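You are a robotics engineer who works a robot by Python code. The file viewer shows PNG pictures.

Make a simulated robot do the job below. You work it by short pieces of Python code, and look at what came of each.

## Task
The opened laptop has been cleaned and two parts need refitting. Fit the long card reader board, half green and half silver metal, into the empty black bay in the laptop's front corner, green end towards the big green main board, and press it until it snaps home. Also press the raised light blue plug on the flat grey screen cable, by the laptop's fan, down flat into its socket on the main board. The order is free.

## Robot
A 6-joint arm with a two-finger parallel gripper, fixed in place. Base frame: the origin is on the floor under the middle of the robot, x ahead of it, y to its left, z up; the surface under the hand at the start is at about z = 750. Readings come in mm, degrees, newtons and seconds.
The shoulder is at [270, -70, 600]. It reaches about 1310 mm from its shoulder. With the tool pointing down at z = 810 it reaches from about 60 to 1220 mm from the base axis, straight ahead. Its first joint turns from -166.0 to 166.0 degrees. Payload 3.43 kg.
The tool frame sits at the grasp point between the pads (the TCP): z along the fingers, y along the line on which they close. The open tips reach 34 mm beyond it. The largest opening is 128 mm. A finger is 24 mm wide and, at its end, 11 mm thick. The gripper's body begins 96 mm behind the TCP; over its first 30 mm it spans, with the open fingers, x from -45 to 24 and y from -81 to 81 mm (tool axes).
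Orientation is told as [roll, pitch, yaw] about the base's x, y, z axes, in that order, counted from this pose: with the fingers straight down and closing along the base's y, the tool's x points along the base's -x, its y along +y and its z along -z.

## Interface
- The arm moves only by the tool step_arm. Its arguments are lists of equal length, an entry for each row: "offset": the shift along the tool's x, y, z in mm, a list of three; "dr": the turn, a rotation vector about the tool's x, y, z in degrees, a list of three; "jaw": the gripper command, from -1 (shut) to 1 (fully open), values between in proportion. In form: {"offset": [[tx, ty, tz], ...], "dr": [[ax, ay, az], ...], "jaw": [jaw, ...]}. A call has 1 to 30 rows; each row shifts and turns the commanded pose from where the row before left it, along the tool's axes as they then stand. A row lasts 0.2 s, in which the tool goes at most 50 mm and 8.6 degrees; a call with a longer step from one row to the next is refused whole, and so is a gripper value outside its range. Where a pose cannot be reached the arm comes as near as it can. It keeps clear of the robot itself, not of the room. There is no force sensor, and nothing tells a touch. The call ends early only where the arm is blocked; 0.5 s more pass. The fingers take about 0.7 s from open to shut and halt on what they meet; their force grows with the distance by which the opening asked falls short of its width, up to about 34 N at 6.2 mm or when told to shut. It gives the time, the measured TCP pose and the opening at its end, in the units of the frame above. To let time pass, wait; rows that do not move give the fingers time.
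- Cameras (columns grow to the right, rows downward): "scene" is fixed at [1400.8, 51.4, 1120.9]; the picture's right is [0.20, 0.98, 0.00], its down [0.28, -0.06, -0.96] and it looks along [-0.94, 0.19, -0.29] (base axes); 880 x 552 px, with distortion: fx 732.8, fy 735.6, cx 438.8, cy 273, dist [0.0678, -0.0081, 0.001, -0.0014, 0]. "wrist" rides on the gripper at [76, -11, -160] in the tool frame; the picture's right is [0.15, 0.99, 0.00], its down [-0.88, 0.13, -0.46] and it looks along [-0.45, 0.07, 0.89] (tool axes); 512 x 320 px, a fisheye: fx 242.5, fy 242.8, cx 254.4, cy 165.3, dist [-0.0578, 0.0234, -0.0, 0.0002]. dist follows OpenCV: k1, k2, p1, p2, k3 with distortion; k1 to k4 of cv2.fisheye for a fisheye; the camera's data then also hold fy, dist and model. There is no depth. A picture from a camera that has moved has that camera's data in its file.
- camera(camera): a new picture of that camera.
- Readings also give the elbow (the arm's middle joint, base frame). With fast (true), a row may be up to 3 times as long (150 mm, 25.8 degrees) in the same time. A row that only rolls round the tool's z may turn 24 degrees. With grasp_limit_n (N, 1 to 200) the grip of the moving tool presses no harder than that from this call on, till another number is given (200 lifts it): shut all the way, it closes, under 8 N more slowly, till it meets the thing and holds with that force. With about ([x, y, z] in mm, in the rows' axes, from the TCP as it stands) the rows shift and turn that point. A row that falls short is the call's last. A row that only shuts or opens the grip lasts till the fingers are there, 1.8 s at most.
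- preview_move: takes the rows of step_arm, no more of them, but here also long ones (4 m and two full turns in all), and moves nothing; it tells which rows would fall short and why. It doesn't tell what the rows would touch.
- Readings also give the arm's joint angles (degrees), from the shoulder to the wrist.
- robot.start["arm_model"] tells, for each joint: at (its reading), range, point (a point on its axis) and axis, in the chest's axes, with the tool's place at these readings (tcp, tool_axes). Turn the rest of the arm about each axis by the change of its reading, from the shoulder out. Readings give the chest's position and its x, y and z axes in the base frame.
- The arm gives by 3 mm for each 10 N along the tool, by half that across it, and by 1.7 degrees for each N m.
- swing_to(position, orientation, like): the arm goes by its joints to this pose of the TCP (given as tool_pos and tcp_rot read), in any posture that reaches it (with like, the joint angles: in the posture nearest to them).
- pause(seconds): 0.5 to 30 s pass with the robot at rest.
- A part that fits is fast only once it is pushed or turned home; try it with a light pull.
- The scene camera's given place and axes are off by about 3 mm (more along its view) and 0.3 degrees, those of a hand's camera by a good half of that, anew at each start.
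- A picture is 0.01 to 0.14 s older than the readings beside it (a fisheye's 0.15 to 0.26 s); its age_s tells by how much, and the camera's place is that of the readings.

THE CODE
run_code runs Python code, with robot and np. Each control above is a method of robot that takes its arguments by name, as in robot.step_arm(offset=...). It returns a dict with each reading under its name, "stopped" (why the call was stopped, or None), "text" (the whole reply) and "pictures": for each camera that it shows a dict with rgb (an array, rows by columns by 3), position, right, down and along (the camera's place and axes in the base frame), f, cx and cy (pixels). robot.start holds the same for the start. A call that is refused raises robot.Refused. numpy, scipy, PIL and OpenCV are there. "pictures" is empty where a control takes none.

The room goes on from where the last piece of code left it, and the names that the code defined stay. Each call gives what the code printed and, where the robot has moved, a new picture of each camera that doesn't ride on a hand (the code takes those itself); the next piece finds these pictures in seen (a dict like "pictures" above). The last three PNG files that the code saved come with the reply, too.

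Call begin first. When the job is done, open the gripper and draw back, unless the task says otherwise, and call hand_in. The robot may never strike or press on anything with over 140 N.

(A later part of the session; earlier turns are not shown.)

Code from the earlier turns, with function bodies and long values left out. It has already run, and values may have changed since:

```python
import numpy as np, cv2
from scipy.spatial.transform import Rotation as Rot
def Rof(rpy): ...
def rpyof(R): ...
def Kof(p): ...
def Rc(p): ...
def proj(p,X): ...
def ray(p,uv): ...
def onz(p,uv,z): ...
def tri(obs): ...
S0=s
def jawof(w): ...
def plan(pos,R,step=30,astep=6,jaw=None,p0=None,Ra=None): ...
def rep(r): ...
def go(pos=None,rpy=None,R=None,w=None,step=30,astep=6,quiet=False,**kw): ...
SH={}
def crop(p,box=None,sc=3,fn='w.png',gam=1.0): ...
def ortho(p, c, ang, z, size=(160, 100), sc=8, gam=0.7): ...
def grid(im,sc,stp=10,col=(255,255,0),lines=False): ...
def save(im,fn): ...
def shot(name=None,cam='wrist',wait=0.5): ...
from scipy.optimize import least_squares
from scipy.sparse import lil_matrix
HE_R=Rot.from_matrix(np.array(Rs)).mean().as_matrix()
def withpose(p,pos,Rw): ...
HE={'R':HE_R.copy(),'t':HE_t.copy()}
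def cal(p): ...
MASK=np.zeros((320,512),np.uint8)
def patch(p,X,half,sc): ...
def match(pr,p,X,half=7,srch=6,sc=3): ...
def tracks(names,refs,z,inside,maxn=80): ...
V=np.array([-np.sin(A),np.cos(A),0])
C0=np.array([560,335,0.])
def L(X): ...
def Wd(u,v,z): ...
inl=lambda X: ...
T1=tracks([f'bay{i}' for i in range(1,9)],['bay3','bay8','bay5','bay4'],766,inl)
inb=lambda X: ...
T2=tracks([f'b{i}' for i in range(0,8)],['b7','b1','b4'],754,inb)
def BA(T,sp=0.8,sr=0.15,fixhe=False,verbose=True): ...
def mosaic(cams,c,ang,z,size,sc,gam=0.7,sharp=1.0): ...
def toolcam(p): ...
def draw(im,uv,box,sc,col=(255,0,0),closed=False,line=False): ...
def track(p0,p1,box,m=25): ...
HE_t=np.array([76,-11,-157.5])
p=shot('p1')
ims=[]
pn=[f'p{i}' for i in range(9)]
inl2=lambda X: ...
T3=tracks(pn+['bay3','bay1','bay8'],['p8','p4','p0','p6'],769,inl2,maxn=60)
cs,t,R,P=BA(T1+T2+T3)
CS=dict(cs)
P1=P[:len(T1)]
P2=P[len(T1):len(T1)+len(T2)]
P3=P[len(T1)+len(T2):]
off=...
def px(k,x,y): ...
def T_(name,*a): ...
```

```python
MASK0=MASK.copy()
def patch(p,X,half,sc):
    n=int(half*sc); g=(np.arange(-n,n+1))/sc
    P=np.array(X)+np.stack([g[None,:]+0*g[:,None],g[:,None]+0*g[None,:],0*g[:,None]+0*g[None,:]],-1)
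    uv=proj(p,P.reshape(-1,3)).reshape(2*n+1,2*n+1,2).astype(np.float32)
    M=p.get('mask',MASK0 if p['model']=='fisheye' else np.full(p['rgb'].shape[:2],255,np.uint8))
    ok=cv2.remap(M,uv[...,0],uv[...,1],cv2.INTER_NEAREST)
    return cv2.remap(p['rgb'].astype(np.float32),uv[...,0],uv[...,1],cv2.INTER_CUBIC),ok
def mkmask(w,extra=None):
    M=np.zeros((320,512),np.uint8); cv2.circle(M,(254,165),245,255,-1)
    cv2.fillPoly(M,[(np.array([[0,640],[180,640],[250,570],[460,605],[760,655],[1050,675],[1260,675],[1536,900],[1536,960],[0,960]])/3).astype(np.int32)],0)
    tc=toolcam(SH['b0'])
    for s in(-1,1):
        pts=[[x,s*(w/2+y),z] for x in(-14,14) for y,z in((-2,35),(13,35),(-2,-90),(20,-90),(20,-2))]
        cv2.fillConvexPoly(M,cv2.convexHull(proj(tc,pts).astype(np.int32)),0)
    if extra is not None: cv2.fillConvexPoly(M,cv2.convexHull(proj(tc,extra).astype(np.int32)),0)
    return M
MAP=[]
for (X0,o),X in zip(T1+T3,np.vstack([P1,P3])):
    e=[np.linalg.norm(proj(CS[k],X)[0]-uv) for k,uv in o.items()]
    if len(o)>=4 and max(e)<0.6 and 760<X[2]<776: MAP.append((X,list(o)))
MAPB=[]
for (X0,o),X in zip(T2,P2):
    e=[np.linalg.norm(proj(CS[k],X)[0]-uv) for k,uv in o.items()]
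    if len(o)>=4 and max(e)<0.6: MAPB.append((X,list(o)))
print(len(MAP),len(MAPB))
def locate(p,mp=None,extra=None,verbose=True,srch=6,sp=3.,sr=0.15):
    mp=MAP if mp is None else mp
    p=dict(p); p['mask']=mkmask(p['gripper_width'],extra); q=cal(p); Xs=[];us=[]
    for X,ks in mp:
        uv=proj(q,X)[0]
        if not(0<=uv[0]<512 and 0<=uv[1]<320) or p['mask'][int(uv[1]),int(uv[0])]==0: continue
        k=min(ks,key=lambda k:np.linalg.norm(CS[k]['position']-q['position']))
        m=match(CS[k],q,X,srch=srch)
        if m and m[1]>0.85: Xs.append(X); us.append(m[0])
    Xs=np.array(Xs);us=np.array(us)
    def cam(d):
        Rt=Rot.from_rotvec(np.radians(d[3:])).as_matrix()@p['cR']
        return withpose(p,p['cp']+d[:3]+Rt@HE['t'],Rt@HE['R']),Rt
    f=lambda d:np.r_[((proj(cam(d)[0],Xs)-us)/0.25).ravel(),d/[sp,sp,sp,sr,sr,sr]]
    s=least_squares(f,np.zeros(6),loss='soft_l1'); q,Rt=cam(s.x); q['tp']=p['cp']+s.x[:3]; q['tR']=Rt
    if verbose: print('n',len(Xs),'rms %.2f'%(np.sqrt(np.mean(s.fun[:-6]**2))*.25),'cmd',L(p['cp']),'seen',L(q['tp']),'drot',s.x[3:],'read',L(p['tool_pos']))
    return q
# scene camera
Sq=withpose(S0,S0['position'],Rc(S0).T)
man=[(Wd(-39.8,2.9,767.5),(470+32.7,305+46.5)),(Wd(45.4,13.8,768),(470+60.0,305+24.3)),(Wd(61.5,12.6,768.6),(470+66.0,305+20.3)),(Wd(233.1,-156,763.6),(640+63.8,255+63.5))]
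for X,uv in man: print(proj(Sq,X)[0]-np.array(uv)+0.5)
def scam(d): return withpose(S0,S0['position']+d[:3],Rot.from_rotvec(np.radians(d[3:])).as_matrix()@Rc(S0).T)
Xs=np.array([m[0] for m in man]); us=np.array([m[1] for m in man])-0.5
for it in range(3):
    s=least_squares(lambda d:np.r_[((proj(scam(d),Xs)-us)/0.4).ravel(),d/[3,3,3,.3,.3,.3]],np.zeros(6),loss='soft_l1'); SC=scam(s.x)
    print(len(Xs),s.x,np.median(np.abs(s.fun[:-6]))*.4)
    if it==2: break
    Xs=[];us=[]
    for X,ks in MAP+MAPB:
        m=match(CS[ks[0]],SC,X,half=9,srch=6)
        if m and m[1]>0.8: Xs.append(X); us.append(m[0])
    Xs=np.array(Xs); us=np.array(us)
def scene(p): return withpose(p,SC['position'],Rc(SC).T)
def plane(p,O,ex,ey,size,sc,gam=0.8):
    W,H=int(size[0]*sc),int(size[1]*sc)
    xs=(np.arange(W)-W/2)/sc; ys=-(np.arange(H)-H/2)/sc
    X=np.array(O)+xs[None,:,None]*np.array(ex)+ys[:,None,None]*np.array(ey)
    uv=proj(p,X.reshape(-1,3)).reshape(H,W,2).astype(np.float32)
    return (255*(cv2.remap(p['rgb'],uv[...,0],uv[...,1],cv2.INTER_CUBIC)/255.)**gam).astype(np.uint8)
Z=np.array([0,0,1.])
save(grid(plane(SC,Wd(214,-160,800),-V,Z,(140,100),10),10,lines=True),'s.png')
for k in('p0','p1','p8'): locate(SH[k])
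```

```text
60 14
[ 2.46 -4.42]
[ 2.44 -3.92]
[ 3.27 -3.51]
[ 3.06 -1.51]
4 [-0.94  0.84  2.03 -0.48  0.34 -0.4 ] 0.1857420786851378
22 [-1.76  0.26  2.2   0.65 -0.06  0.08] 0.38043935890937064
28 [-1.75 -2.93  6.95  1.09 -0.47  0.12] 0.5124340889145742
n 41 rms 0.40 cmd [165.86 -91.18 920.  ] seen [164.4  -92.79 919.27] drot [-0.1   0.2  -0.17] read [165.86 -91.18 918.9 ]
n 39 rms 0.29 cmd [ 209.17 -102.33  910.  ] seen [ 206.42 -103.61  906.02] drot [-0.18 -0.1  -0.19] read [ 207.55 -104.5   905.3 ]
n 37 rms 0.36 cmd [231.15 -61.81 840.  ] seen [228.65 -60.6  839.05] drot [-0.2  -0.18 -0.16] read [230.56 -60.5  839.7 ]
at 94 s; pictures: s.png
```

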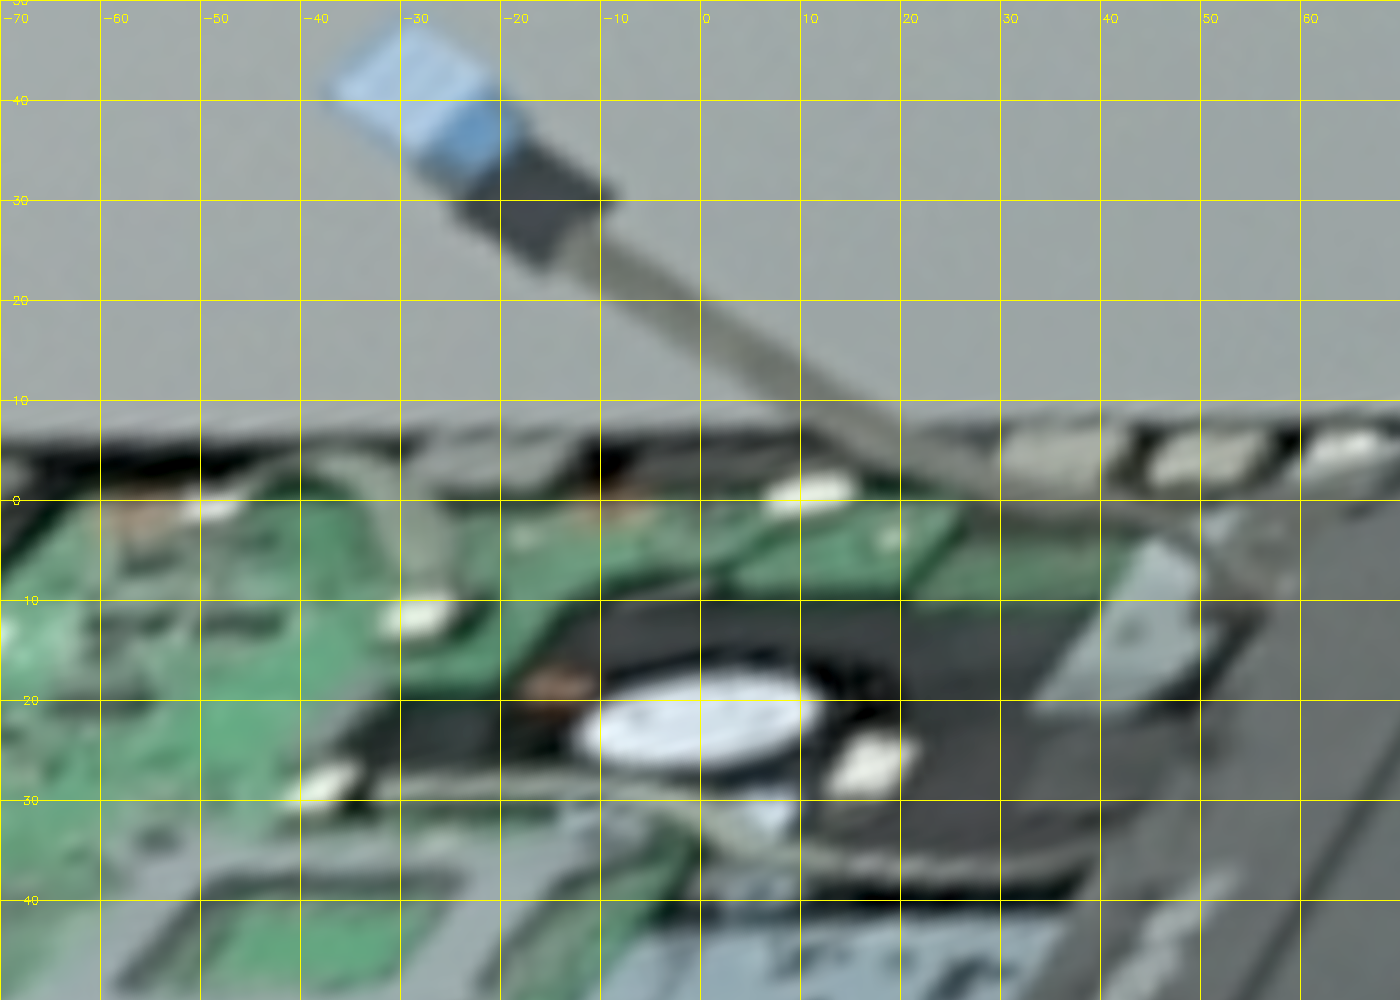

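```python
from scipy.optimize._numdiff import approx_derivative,group_columns
from scipy.sparse import identity,diags
from scipy.sparse.linalg import spsolve
def prior(p):
    Rcam=Rc(p).T@HE_R.T; Rrd=Rof(p['tcp_rot'])
    Rm=Rot.from_matrix(np.array([Rcam,Rrd,p['cR']])).mean().as_matrix()
    pc=p['position']-Rcam@np.array([76,-11,-159.7])
    return 0.35*pc+0.35*np.array(p['tool_pos'])+0.3*p['cp'],Rm
def cal(p):
    pp,Rm=prior(p); return withpose(p,pp+Rm@HE['t'],Rm@HE['R'])
def BA2(T,sp=0.7,sr=0.1,verbose=True):
    names=sorted({k for _,o in T for k in o}); nv=len(names); PR={k:prior(SH[k]) for k in names}
    ob={k:([i for i,(X,o) in enumerate(T) if k in o],np.array([o[k] for X,o in T if k in o])) for k in names}
    def cams(x):
        t=HE_t+x[:3]; R=HE_R@Rot.from_rotvec(np.radians(x[3:6])).as_matrix(); out={}
        for j,k in enumerate(names):
            d=x[6+6*j:12+6*j]; Rt=Rot.from_rotvec(np.radians(d[3:])).as_matrix()@PR[k][1]
            out[k]=withpose(SH[k],PR[k][0]+d[:3]+Rt@t,Rt@R); out[k]['tp']=PR[k][0]+d[:3]; out[k]['tR']=Rt
        return out,t,R
    def res(x):
        cs,_,_=cams(x); P=x[6+6*nv:].reshape(-1,3)
        r=[((proj(cs[k],P[ob[k][0]])-ob[k][1])/0.2).ravel() for k in names]
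        r.append(x[:6]/np.array([2,2,.3,.2,.2,.2])); r.append((x[6:6+6*nv].reshape(-1,6)/[sp,sp,sp,sr,sr,sr]).ravel())
        return np.concatenate(r)
    x=np.r_[np.zeros(6+6*nv),np.array([X for X,o in T]).ravel()]
    m=len(res(x)); Sp=lil_matrix((m,len(x)),dtype=int); row=0
    for j,k in enumerate(names):
        for i in ob[k][0]:
            Sp[row:row+2,:6]=1; Sp[row:row+2,6+6*j:12+6*j]=1; Sp[row:row+2,6+6*nv+3*i:9+6*nv+3*i]=1; row+=2
    nobs=row
    for i in range(6+6*nv): Sp[row+i,i]=1
    Sp=Sp.tocsr(); gr=group_columns(Sp)
    for it in range(25):
        r=res(x); w=np.ones(m); e2=(r[:nobs].reshape(-1,2)**2).sum(1)
        w[:nobs]=np.repeat(1/(1+e2/(100 if it<2 else 3)),2)
        J=approx_derivative(res,x,method='2-point',abs_step=1e-4,sparsity=(Sp,gr)); H=(J.T@diags(w)@J).tocsc()
        dx=-spsolve(H+1e-4*identity(len(x),format='csc'),J.T@(w*r)); x=x+dx
        if it>4 and np.abs(dx[:6+6*nv]).max()<0.005: break
    cs,t,R=cams(x); r=res(x)
    if verbose:
        print('it',it,'med',np.median(np.abs(r[:nobs]))*.2,'he',x[:6])
        if verbose>1:
            for j,k in enumerate(names): print(k,len(ob[k][0]),x[6+6*j:12+6*j],'seen-cmd',cs[k]['tp']-SH[k]['cp'],' read-cmd',np.array(SH[k]['tool_pos'])-SH[k]['cp'])
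    return cs,t,R,x[6+6*nv:].reshape(-1,3)
def prune(T,P,cs,th=0.6,mn=3):
    out=[]
    for (X0,o),X in zip(T,P):
        o2={k:uv for k,uv in o.items() if np.linalg.norm(proj(cs[k],X)[0]-uv)<th}
        if len(o2)>=mn and len(o2)>=0.7*len(o) and 748<X[2]<778: out.append((X,o2))
    return out
T=T1+T2+T3
cs,t,R,P=BA2(T); T=prune(T,P,cs); print(len(T))
lap=[f'bay{i}' for i in range(1,9)]+pn; brd=[f'b{i}' for i in range(8)]
TT=[]
for X,o in T:
    ks=lap if X[0]<700 else brd
    rf=min(o,key=lambda k:np.linalg.norm(cs[k]['position']-X)); o2={rf:proj(cs[rf],X)[0]}
    for k in ks:
        if k==rf: continue
        m=match(cs[rf],cs[k],X,half=6,srch=2.5)
        if m and m[1]>0.88: o2[k]=m[0]
    if len(o2)>=4: TT.append((X,o2))
cs,t,R,P=BA2(TT); TT=prune(TT,P,cs,0.5,4); print(len(TT))
cs,t,R,P=BA2(TT,verbose=2); HE['t']=t; HE['R']=R; CS=dict(cs)
TT=[(X,o) for X,(_,o) in zip(P,TT)]
MAP=[(X,list(o)) for X,o in TT if X[0]<700]; MAPB=[(X,list(o)) for X,o in TT if X[0]>700]
print(len(MAP),len(MAPB))
```

```text
it 11 med 0.06687426191029289 he [-0.94 -1.53  0.    0.05 -0.01 -0.01]
365
it 6 med 0.0761972219666589 he [-0.92 -1.77 -0.    0.04  0.03  0.01]
312
it 5 med 0.0714093801142468 he [-0.93 -1.73 -0.    0.04  0.03 -0.  ]
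b0 14 [ 0.42 -0.27  0.09 -0.02 -0.03 -0.07] seen-cmd [0.42 0.93 1.4 ]  read-cmd [0.3 1.5 2.2]
b1 13 [ 0.01 -0.64 -0.06  0.   -0.01 -0.03] seen-cmd [-1.51 -0.32 -0.83]  read-cmd [-2.4  0.  -1.2]
b2 8 [ 0.06 -0.34 -0.78 -0.   -0.   -0.08] seen-cmd [-0.67 -0.23 -0.38]  read-cmd [-1.1 -0.4  0.7]
b3 13 [ 0.07  0.61 -0.02  0.    0.   -0.01] seen-cmd [0.2  0.72 0.22]  read-cmd [ 0.4 -0.5 -0.1]
b4 9 [-0.31  0.79  0.35  0.02  0.02 -0.01] seen-cmd [0.72 0.   0.46]  read-cmd [ 0.9 -1.8  0.4]
b5 12 [-0.01  0.59  0.59  0.01 -0.    0.06] seen-cmd [-0.04  0.52  0.15]  read-cmd [-0.6 -0.1 -0.3]
b6 12 [-0.1  -0.23 -0.22  0.    0.    0.1 ] seen-cmd [ 0.45 -0.28 -1.43]  read-cmd [ 2.  -0.1 -1.3]
b7 14 [-0.14 -0.51  0.07 -0.02 -0.01  0.05] seen-cmd [-0.09 -0.43 -0.73]  read-cmd [ 1.   0.1 -1.9]
bay1 117 [-0.14  0.92  0.65 -0.11 -0.09  0.01] seen-cmd [-0.65  0.48 -0.02]  read-cmd [-0.8 -1.5 -1. ]
bay2 78 [-0.85  0.34 -0.29  0.02 -0.02  0.01] seen-cmd [-0.93  1.27 -0.23]  read-cmd [0.3 0.8 0.9]
bay3 148 [-1.13 -0.25 -0.   -0.01 -0.14  0.09] seen-cmd [-1.33  0.83 -0.01]  read-cmd [ 0.   2.1 -0.4]
bay4 147 [ 0.92 -0.74 -0.36 -0.01 -0.01 -0.09] seen-cmd [ 1.29 -1.   -0.6 ]  read-cmd [-0.2 -0.4 -0.8]
bay5 30 [ 0.1  -0.05 -0.75 -0.02  0.02 -0.03] seen-cmd [ 0.26 -0.02  0.09]  read-cmd [ 0.6 -0.6  2. ]
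bay6 40 [ 0.34  0.44 -0.53  0.05 -0.03 -0.04] seen-cmd [-0.25  0.92 -0.35]  read-cmd [-0.8  1.1  0.3]
bay7 48 [ 0.45 -0.22 -0.26  0.01 -0.04  0.  ] seen-cmd [ 0.25 -0.81  0.03]  read-cmd [ 0.1 -1.7  0.7]
bay8 102 [-0.16 -0.15 -0.19  0.07  0.03 -0.02] seen-cmd [ 0.57 -0.23 -0.48]  read-cmd [ 0.8 -0.4 -0.1]
p0 231 [ 0.92  0.91 -0.03  0.02 -0.04 -0.  ] seen-cmd [ 0.94  1.32 -1.05]  read-cmd [ 0.   0.  -1.1]
p1 195 [-0.03  0.42  0.4  -0.05  0.07 -0.01] seen-cmd [ 1.69  0.81 -2.4 ]  read-cmd [ 2.7  0.2 -4.7]
p2 145 [ 0.41 -0.32  0.02  0.1   0.08 -0.01] seen-cmd [ 0.91 -1.03 -0.63]  read-cmd [ 0.5 -1.3 -1. ]
p3 118 [ 0.48  0.35  0.09 -0.01  0.06  0.02] seen-cmd [ 0.84  0.34 -0.17]  read-cmd [ 0.6  0.  -1. ]
p4 124 [-0.56 -0.37  0.31 -0.08  0.01  0.05] seen-cmd [-1.25  0.89  1.36]  read-cmd [-0.4  1.5  1.2]
p5 177 [ 0.32 -0.21  0.48 -0.05 -0.02 -0.02] seen-cmd [ 0.59 -0.46  0.32]  read-cmd [ 0.8 -0.6 -0.2]
p6 134 [-0.63 -0.19  0.84  0.03 -0.06 -0.02] seen-cmd [-0.11  0.05  0.48]  read-cmd [ 0.4  0.2 -0.6]
p7 133 [-0.15 -0.49 -0.06 -0.05 -0.01 -0.01] seen-cmd [ 0.53  0.79 -0.09]  read-cmd [ 1.   1.5 -0.7]
p8 149 [-0.3  -0.38 -0.32 -0.06  0.13  0.07] seen-cmd [-0.69 -0.97 -0.32]  read-cmd [-0.6 -1.3 -0.3]
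297 15
at 94 s; pictures: none, as the robot has not moved
```

```python
Xa=T_('tip -u',('p2',214,322),('p3',880,397),('p4',1523,222),('p6',426,798),('p7',1020,800))
T_('tip +u',('p2',322,262),('p3',897,273),('p4',1553,65),('p6',408,927))
T_('back -u',('p2',238,350),('p3',927,398),('p4',1592,232),('p6',372,788))
Xc=T_('cable top',('p2',293,357),('p3',990,360),('p4',1660,222),('p6',312,792),('p7',930,803))
T_('sock -u',('p2',217,215),('p3',870,310),('p4',1487,228),('p6',430,735),('p7',1108,735),('p8',1552,675))
T_('sock +u',('p2',297,166),('p3',880,216),('p4',1502,120),('p7',1105,825),('p8',1668,685))
Xf=T_('fan',('p3',1015,255),('p8',1625,795),('p2',350,272))
def refine(X,ks,rf,half=5):
    X=np.array(X,float)
    for _ in range(2):
        o=[(CS[rf],proj(CS[rf],X)[0])]
        for k in ks:
            m=match(CS[rf],CS[k],X,half=half,srch=2.5) if k!=rf else None
            if m and m[1]>0.85:o.append((CS[k],m[0]))
        X=tri(o)[0]
    return X,len(o)
for nm,X in dict(pin1=(-39.8,2.9,767.5),pin2=(-40,-20.8,767.5),boss=(45.4,13.8,768),hole=(61.5,12.6,768.6),sock=(60.8,-5.5,770),rail1=(8,2.5,766),rail2=(8,-21,766),floor=(-31,-9,764),dvd=(52,-39,772),sw=(-5,16,768)).items():
    X,n=refine(Wd(*X),lap[:8],'bay3',half=10 if nm in('sock','floor','sw') else 5); print(nm,L(X),n)
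m1=grid(mosaic([CS[f'bay{i}'] for i in(1,2,3,4,6,7,8)],C0,131,768.5,(170,70),9),9)
m2=grid(mosaic([CS[f'b{i}'] for i in range(1,8)],(880,122),135.3,756.8,(170,50),9),9)
save(np.vstack([m1,m2]),'o.png')
print([np.round(X,1) for X,_ in MAPB])
```

```text
tip -u [ 214.1  -124.59  831.83] [array([-0.3, -0.3]), array([-0.3,  0.1]), array([0.7, 0.1]), array([-0.1,  0.4]), array([-0.1, -0.3])]
tip +u [ 240.22 -124.53  833.75] [array([-0.2, -0.6]), array([0.1, 0.6]), array([ 0.1, -0.4]), array([-0.4,  0.1])]
back -u [ 214.12 -134.81  827.9 ] [array([0.5, 0.1]), array([ 0.2, -0.1]), array([-0.4,  0.5]), array([0.4, 0.1])]
cable top [ 219.97 -147.39  815.69] [array([0.3, 0.3]), array([-0.3,  0.3]), array([ 0.2, -0.8]), array([-0.2,  0.5]), array([ 0.5, -1.1])]
sock -u [ 213.6  -121.83  767.69] [array([-0.2,  0.2]), array([-0.1,  0.3]), array([0.6, 0.7]), array([0.2, 1.2]), array([-0., -1.]), array([ 1. , -0.3])]
sock +u [ 237.88 -121.2   766.62] [array([-0.4, -0.6]), array([0.2, 0.3]), array([0.6, 0.3]), array([-0.3,  0.9]), array([-0.3, -0.4])]
fan [ 233.06 -155.9   762.1 ] [array([-0.2, -0.4]), array([ 0.1, -0.1]), array([-0.1,  0.5])]
pin1 [-41.21   2.64 765.21] 8
pin2 [-41.3 -21.2 765.4] 8
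boss [ 45.09  13.78 765.54] 6
hole [ 61.61  12.56 766.45] 6
sock [ 60.8   -5.71 767.81] 6
rail1 [  6.99   2.27 762.97] 4
rail2 [  7.04 -21.55 763.36] 5
floor [-175.57  -57.29  448.  ] 1
dvd [ 51.88 -39.49 770.1 ] 7
sw [ -6.51  16.07 765.14] 8
[array([906.5, 117.2, 755.8]), array([938.2,  85.6, 756. ]), array([915.3, 103.3, 755.3]), array([918. ,  67. , 756.2]), array([930.4,  88.4, 756. ]), array([905.6,  81.9, 756.1]), array([925.9,  92.4, 756.1]), array([839.4, 147. , 755.8]), array([827.9, 153.3, 755.8]), array([848.2, 173.1, 756.5]), array([870.8, 115.9, 756.3]), array([908.6,  78.3, 756.4]), array([918.3, 102.9, 756.3]), array([843.2, 203.8, 749.7]), array([915.7,  72.7, 755.8])]
at 94 s; pictures: o.png
```

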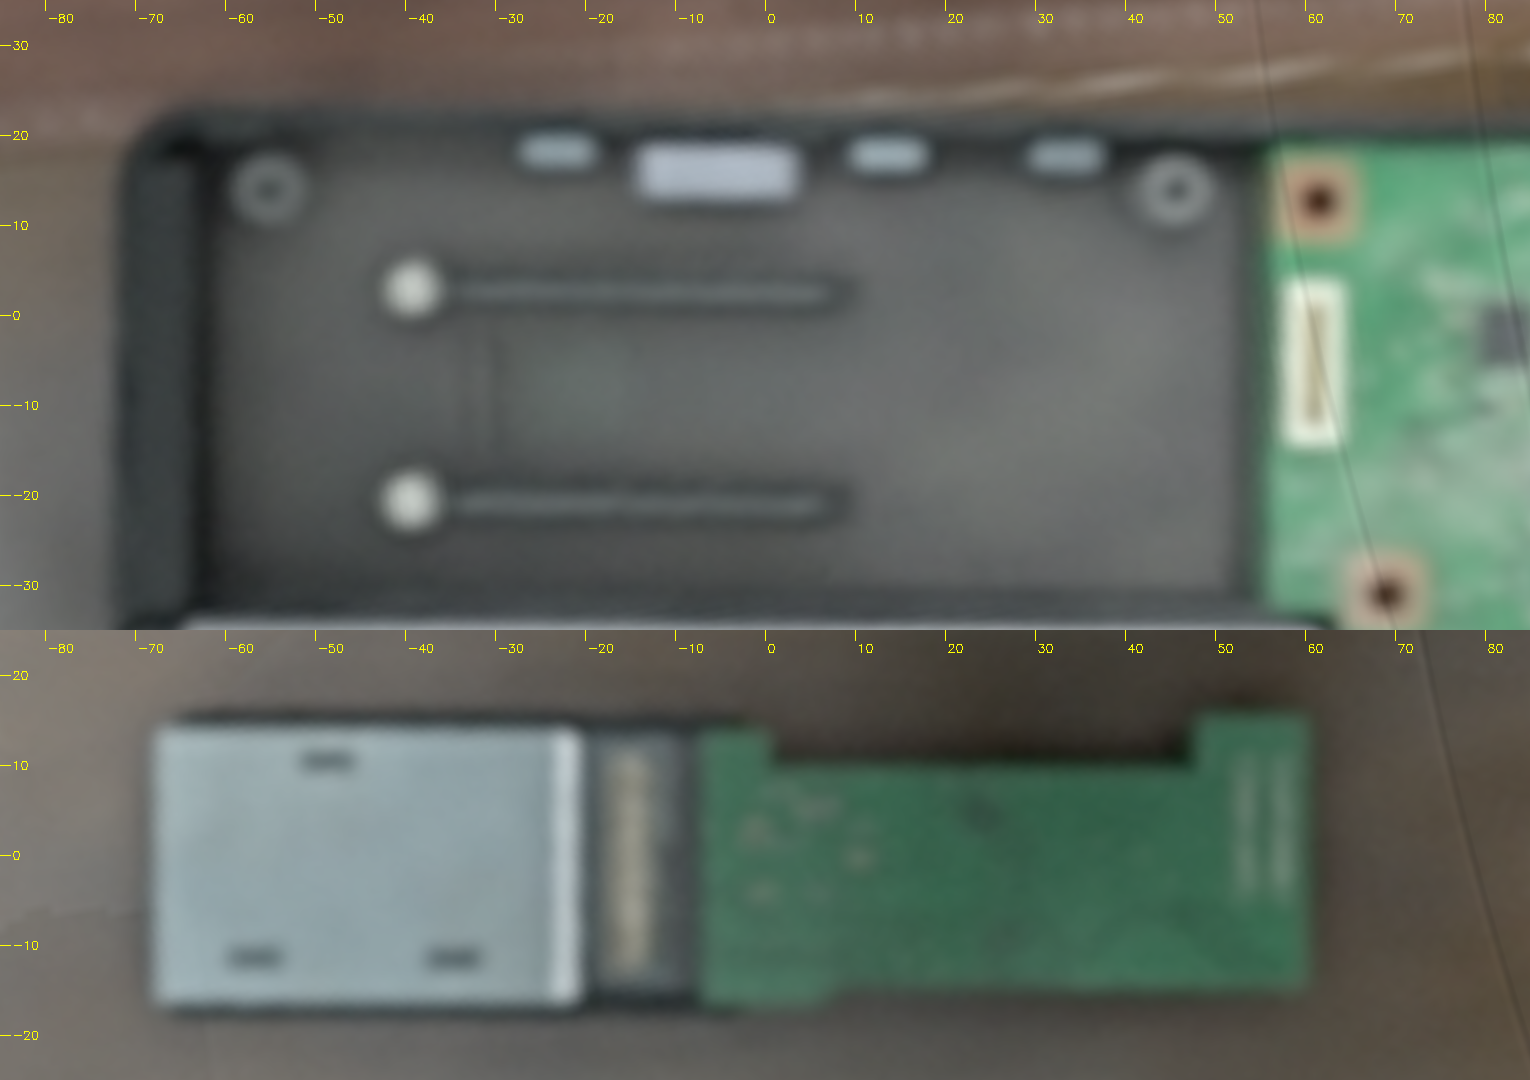

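```python
man=[(Wd(-41.2,2.64,765.2),(470+32.7,305+46.5)),(Wd(45.1,13.8,765.5),(470+60.0,305+24.3)),(Wd(61.6,12.6,766.45),(470+66.0,305+20.3)),(Xf,(640+63.8,255+63.5)),(Xa,(640+42.2,255+14.7)),(Wd(51.9,-39.5,770.1),(470+97.2,305+27.8)),
     (np.array([848.2,173.1,756.2]),(320+126.5,465+23.5)),(np.array([880,122,756.])+60.3*np.array([np.cos(np.radians(135.3)),np.sin(np.radians(135.3)),0])+15.6*np.array([-np.sin(np.radians(135.3)),np.cos(np.radians(135.3)),0]),(320+98.7,465+13.0))]
Xs=np.array([m[0] for m in man]); us=np.array([m[1] for m in man])-0.5
s=least_squares(lambda d:np.r_[((proj(scam(d),Xs)-us)/0.4).ravel(),d/[3,3,3,.3,.3,.3]],np.zeros(6),loss='soft_l1'); SC=scam(s.x); print(s.x,s.fun[:-6]*.4)
TIP=33.3
def arc(z): return -200+np.sqrt(96.6**2-max(z-772,0)**2)
def side(name,u=214,c=(-150,800),size=(140,100),sc=6):
    q=scene(shot(None,'scene')); SH[name]=q
    return grid(plane(q,Wd(u,c[0],c[1]),-V,Z,size,sc),sc)
go(Wd(227,-131,905),[0,0,130.7],w=0)
go(Wd(227,-131.5,838+TIP),step=10)
a=side('sp0'); p=shot('pp0'); locate(p); b=crop(p,(190,80,330,180),6,None,0.8)
for z in(832,826,820,815):
    go(Wd(227,arc(z)-7,z+TIP),step=4,quiet=True)
a2=side('sp1'); p=shot('pp1'); locate(p); b2=crop(p,(190,80,330,180),6,None,0.8)
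save(np.vstack([np.hstack([a,b]),np.hstack([a2,b2])]),'o.png')
```

```text
[-1.53  2.07  0.55 -0.31  0.19 -0.26] [-0.6  -0.1  -0.36 -0.22  0.61 -0.22  0.26  0.08 -1.02  0.22  0.69  0.24
 -0.33  0.17  0.71 -0.17]
t 97.7 pos [510.3, 591.4, 905.3] rot [0.5, 0.0, 130.7] w 0.0 err [ 0.4 -0.9  0.3] stop None
t 98.9 pos [510.8, 592.3, 870.5] rot [0.5, 0.0, 130.6] w 0.0 err [ 0.5 -0.3 -0.8] stop None
n 151 rms 0.21 cmd [ 227.  -131.5  871.3] seen [ 227.   -131.48  872.56] drot [-0.06  0.16 -0.23] read [ 226.46 -131.67  870.9 ]
n 138 rms 0.22 cmd [ 227.  -120.5  848.3] seen [ 228.13 -121.45  849.48] drot [-0.09  0.11 -0.22] read [ 228.76 -122.93  850.  ]
at 104 s; pictures: scene, o.png
```

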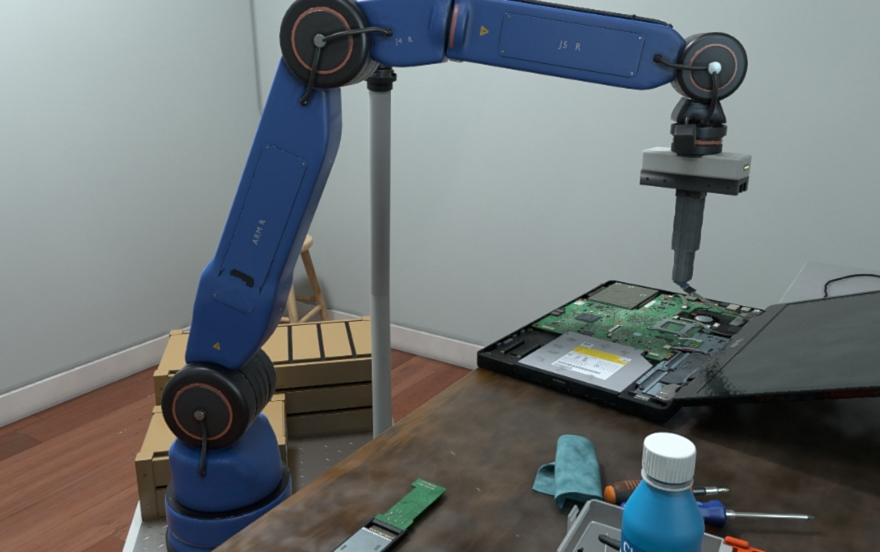

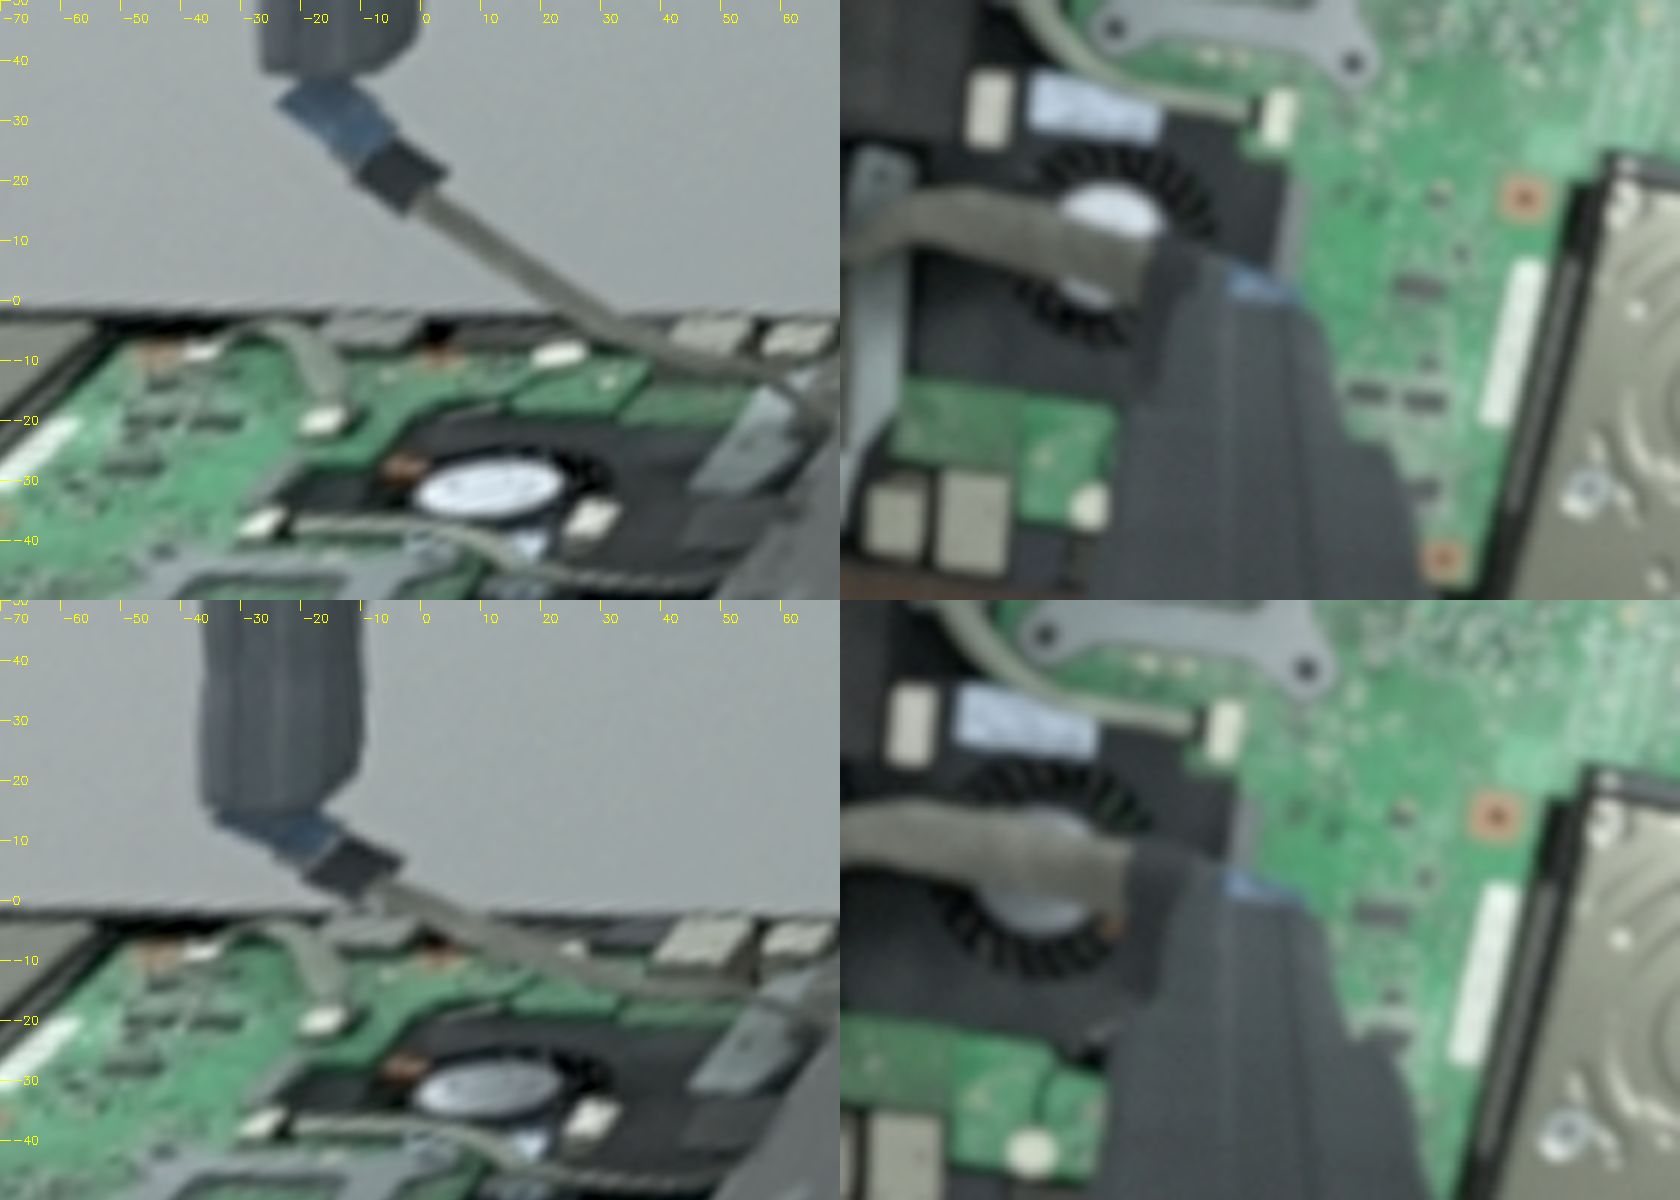

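```python
def arc(z): return -215+np.sqrt(108.3**2-max(z-771,0)**2)
for z in(810,805,800,795,790):
    go(Wd(227,arc(z)-7,z+TIP),step=4,quiet=True)
a=side('sp2',c=(-135,785),size=(105,75),sc=8); p=shot('pp2'); locate(p); b=crop(p,(190,80,330,180),6,None,0.8)
for z in(786,782,779):
    go(Wd(226.5,arc(z)-7.5,z+TIP),step=3,quiet=True)
a2=side('sp3',c=(-135,785),size=(105,75),sc=8); p=shot('pp3'); locate(p); b2=crop(p,(190,80,330,180),6,None,0.8)
save(np.vstack([np.hstack([a,b]),np.hstack([a2,b2])]),'o.png')
```

```text
n 130 rms 0.25 cmd [ 227.   -115.38  823.3 ] seen [ 227.16 -115.05  823.72] drot [-0.05  0.08 -0.24] read [ 226.83 -115.56  822.3 ]
n 124 rms 0.27 cmd [ 226.5 -114.5  812.3] seen [ 227.   -115.16  812.41] drot [-0.06  0.07 -0.23] read [ 225.55 -114.58  811.9 ]
at 112 s; pictures: scene, o.png
```

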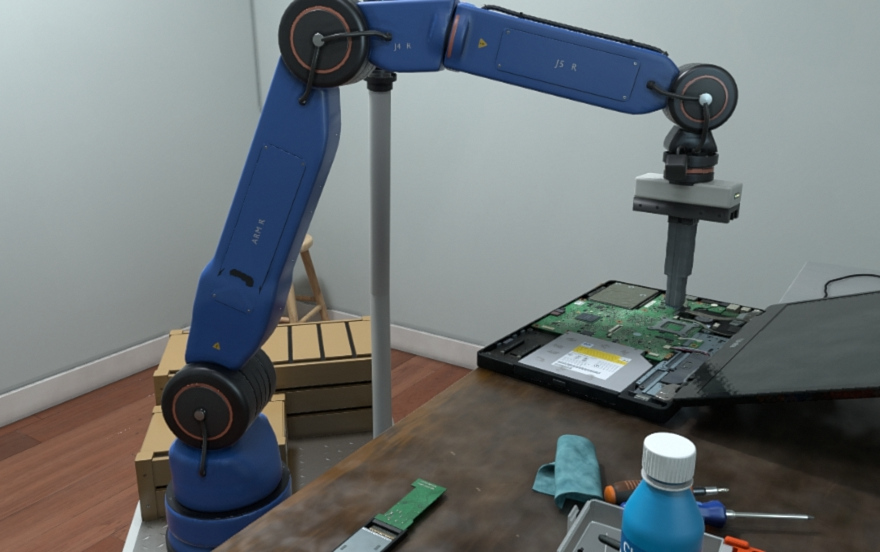

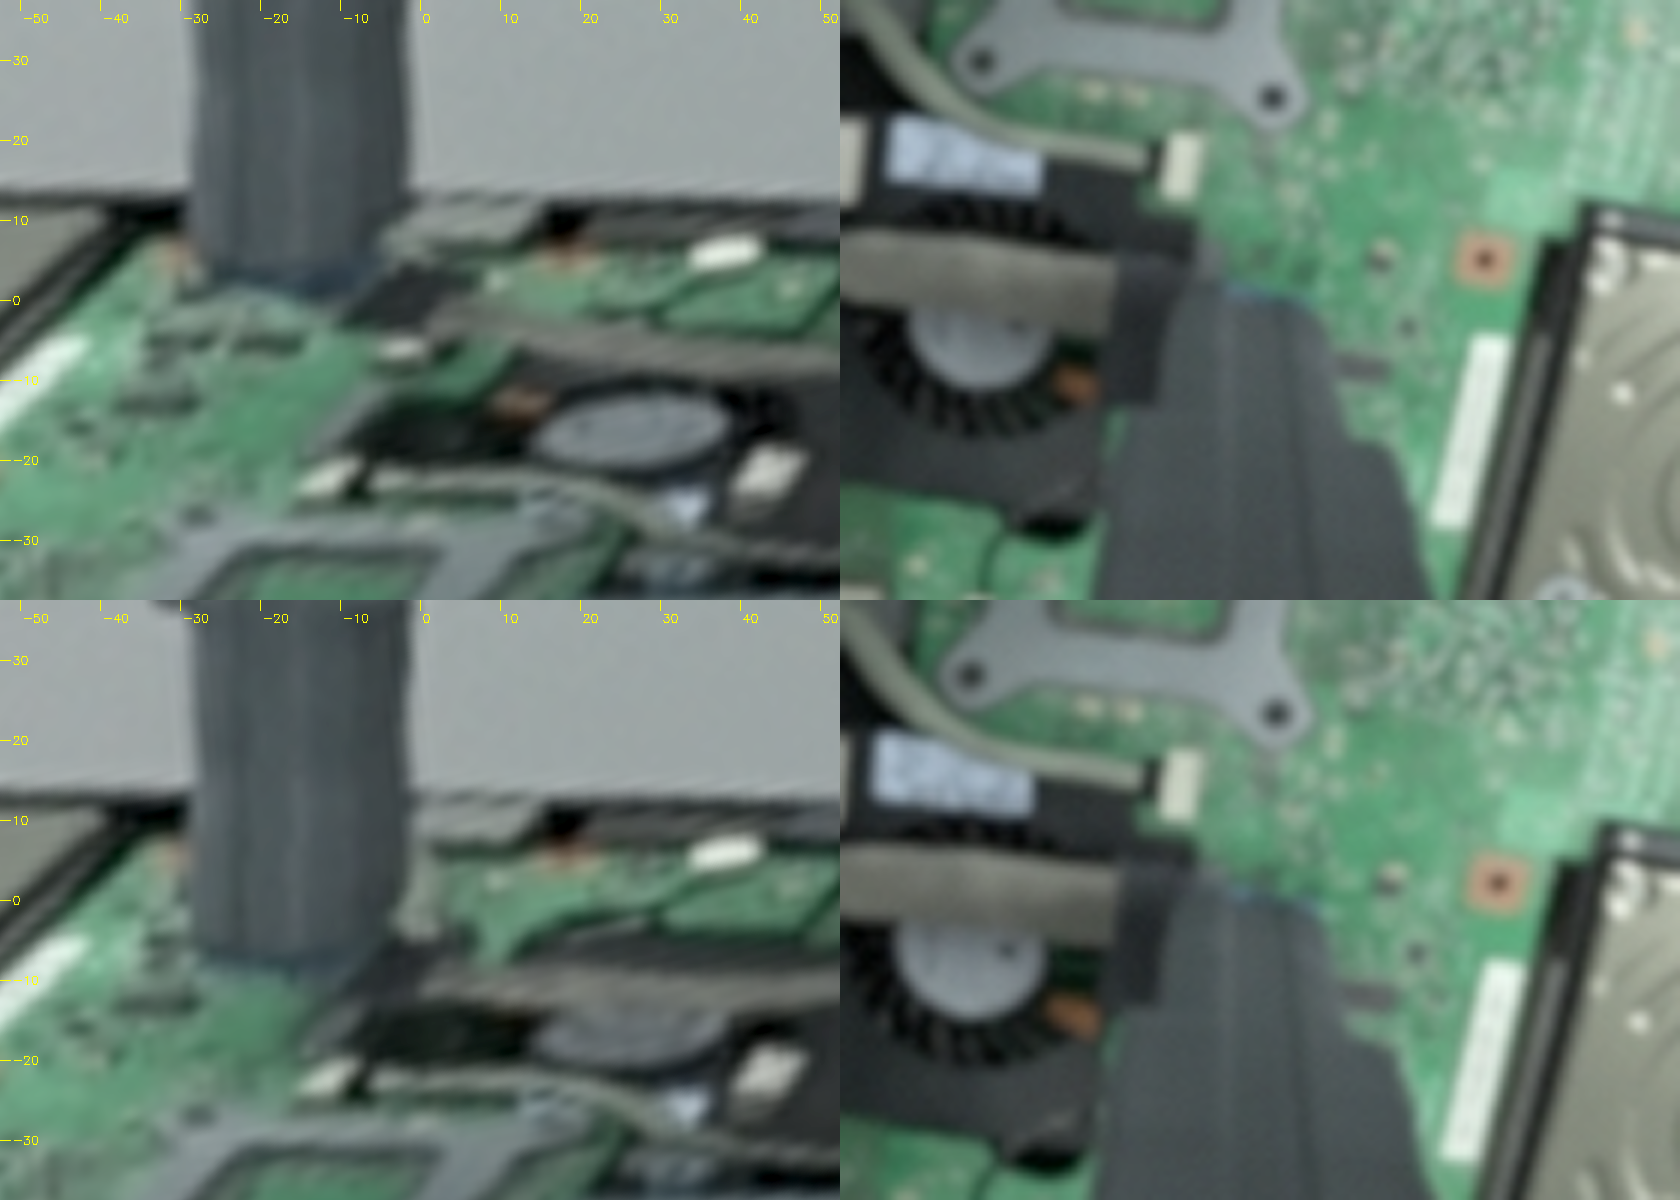

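```python
for z in(776,774,772,770.5,769,767.5,766,764.5):
    go(Wd(226.5,-114.5,z+TIP),step=3,quiet=True)
    p=shot(f'pq{z}'); q=locate(p,verbose=False); print(z,'tip seen',L(q['tp'])-[0,0,TIP],'read',p['tool_pos'][2]-TIP)
    if q['tp'][2]-TIP-z>4: break
a2=side('sp4',c=(-135,785),size=(105,75),sc=8); b2=crop(p,(190,80,330,180),6,None,0.8)
save(np.hstack([a2,b2]),'o.png')
```

```text
776 tip seen [ 226.64 -114.97  776.23] read 776.9000000000001
774 tip seen [ 227.   -114.56  773.64] read 772.6
772 tip seen [ 226.47 -114.87  772.61] read 772.8000000000001
770.5 tip seen [ 226.77 -114.57  770.61] read 770.6
769 tip seen [ 226.78 -114.54  770.56] read 770.6
767.5 tip seen [ 226.79 -114.52  770.52] read 770.6
766 tip seen [ 226.81 -114.5   770.49] read 770.5
at 119 s; pictures: scene, o.png
```

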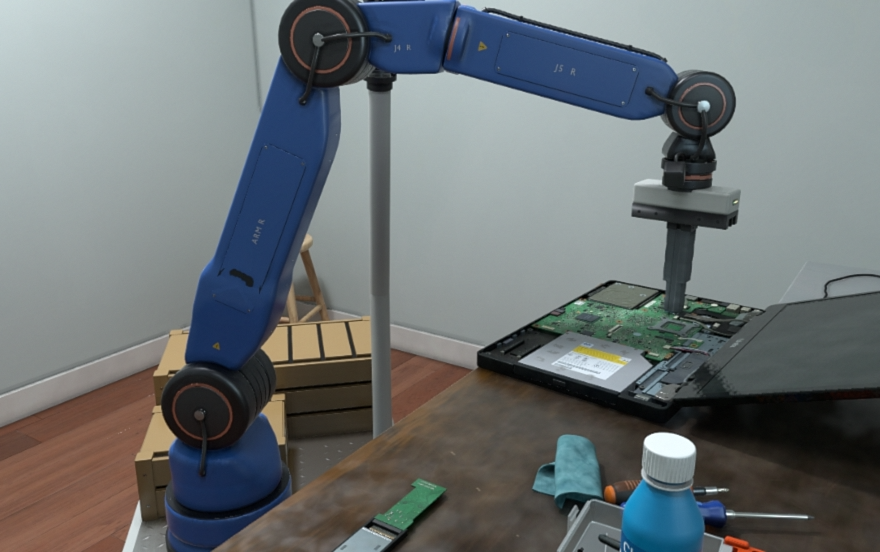

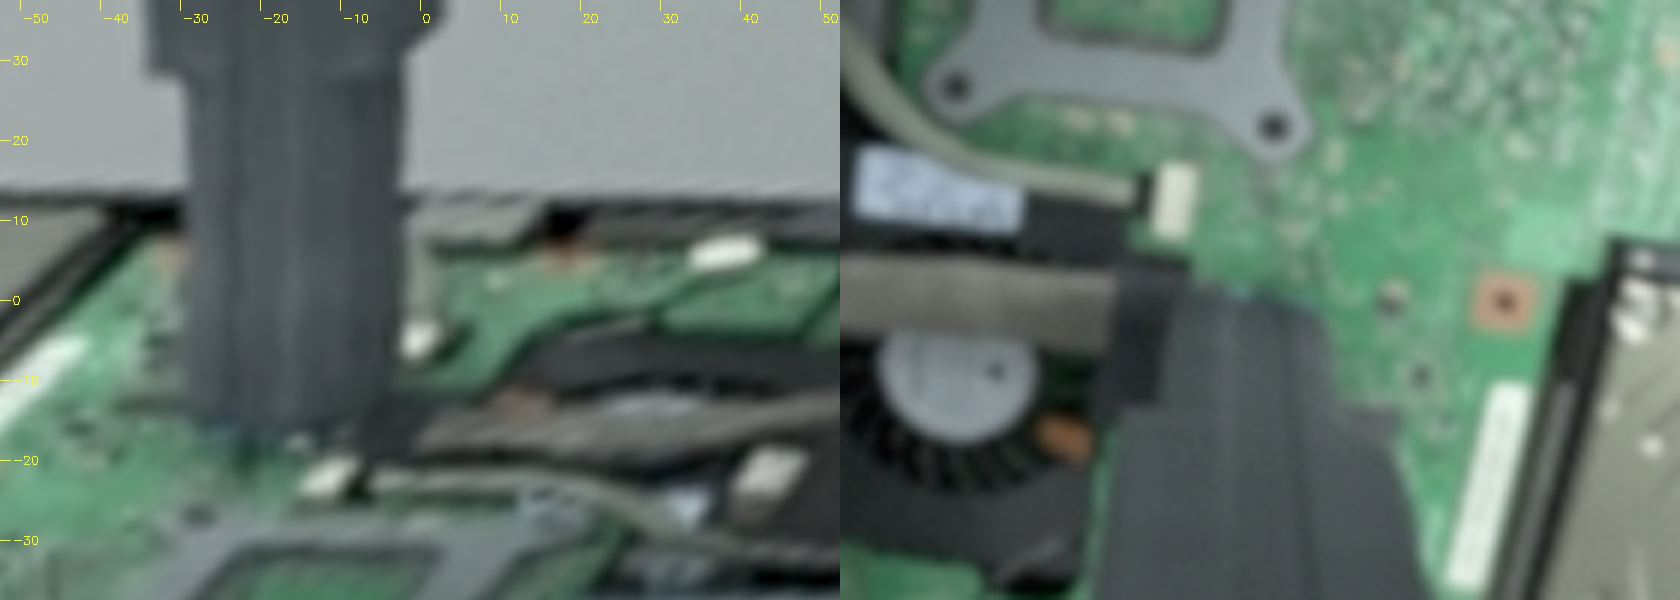

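```python
go(Wd(226.5,-114.5,778+TIP),step=2)
a=side('sp5',c=(-135,785),size=(105,75),sc=8); p=shot('pp5'); b=crop(p,(190,80,330,180),6,None,0.8)
go(Wd(226.5,-114.5,790+TIP),step=3)
a2=side('sp6',c=(-135,785),size=(105,75),sc=8); p=shot('pp6'); b2=crop(p,(190,80,330,180),6,None,0.8)
save(np.vstack([np.hstack([a,b]),np.hstack([a2,b2])]),'o.png')
```

```text
t 120.6 pos [498.2, 582.2, 811.9] rot [0.3, -0.1, 130.5] w 0.0 err [0.4 1.1 0.6] stop None
t 122.7 pos [500.0, 581.1, 824.2] rot [0.3, 0.1, 130.5] w 0.0 err [2.2 0.  0.9] stop None
at 124 s; pictures: scene, o.png
```

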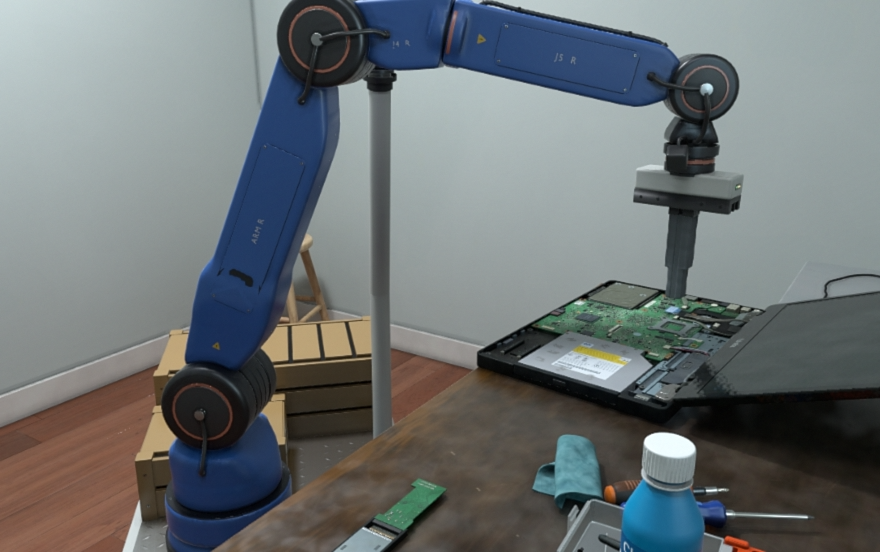

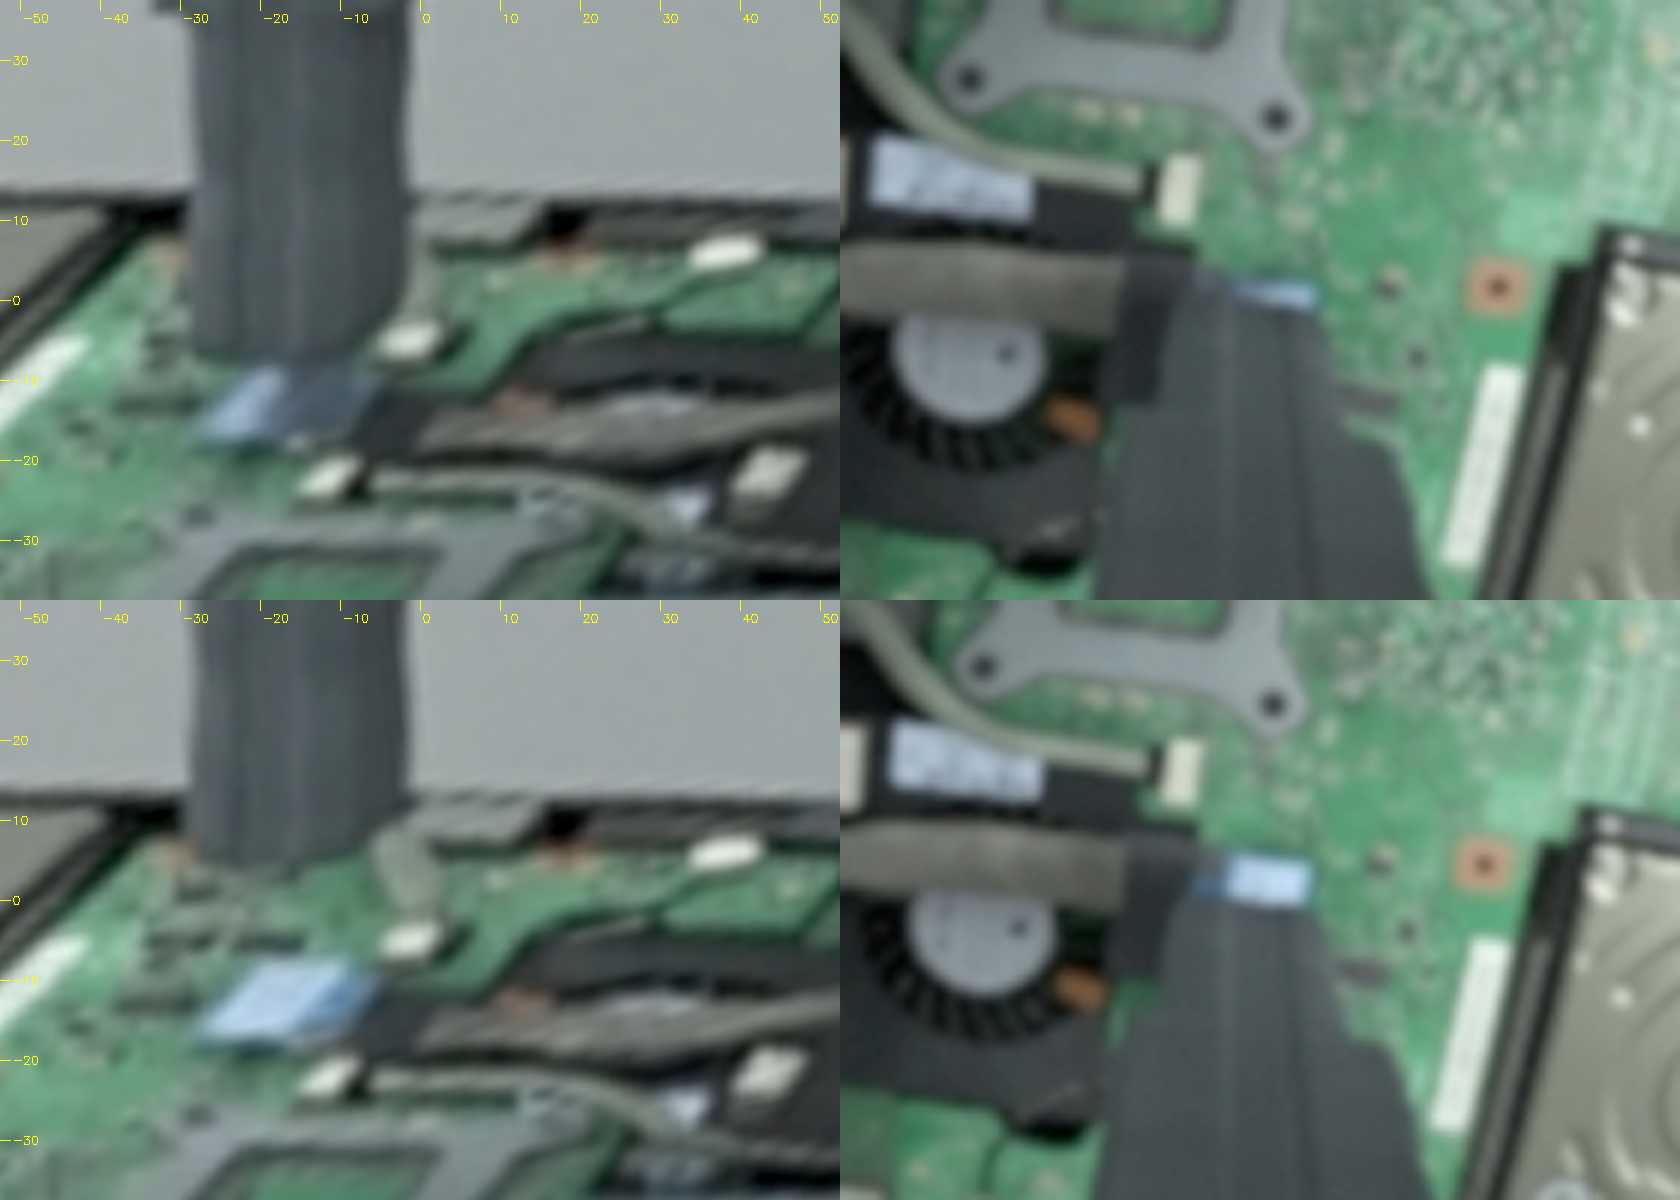

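```python
go(Wd(226.5,-117.5,774+TIP),step=4,quiet=True)
for z in(771,769,766,764,763):
    go(Wd(226.5,-117.5,z+TIP),step=2,quiet=True)
    p=shot(f'pr{z}'); q=locate(p,verbose=False); print(z,'tip seen',L(q['tp'])-[0,0,TIP],'read',p['tool_pos'][2]-TIP)
go(Wd(226.5,-117.5,780+TIP),step=3,quiet=True)
go(Wd(226.5,-117.5,800+TIP),step=10,quiet=True)
go(Wd(250,-130,800+TIP),w=128); p=shot('pd1'); q1=locate(p)
go(Wd(150,-130,800+TIP),[0,0,130.7]); p=shot('pd2'); q2=locate(p)
a=side('sp7',c=(-135,785),size=(105,75),sc=8)
b=grid(mosaic([q1],Wd(225,-140,0),130.7,770,(105,75),8),8)
save(np.hstack([a,b]),'o.png')
```

```text
771 tip seen [ 226.84 -118.14  771.73] read 772.0
769 tip seen [ 226.36 -118.32  770.66] read 770.1
766 tip seen [ 226.33 -118.32  770.6 ] read 770.0
764 tip seen [ 226.31 -118.32  770.6 ] read 770.0
763 tip seen [ 226.28 -118.32  770.62] read 770.0
t 133.5 pos [495.1, 611.7, 832.3] rot [0.2, 0.3, 130.4] w 127.8 err [ 1.   2.7 -1. ] stop None
n 95 rms 0.47 cmd [ 250.  -130.   833.3] seen [ 250.79 -131.41  833.46] drot [-0.11 -0.33 -0.3 ] read [ 251.25 -132.28  832.7 ]
t 135.2 pos [561.2, 533.7, 833.7] rot [0.2, 0.1, 130.4] w 127.8 err [1.5 0.2 0.4] stop None
n 121 rms 0.28 cmd [ 150.  -130.   833.3] seen [ 150.03 -130.95  834.18] drot [-0.24  0.08 -0.25] read [ 149.39 -131.32  833.7 ]
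at 136 s; pictures: scene, o.png
```

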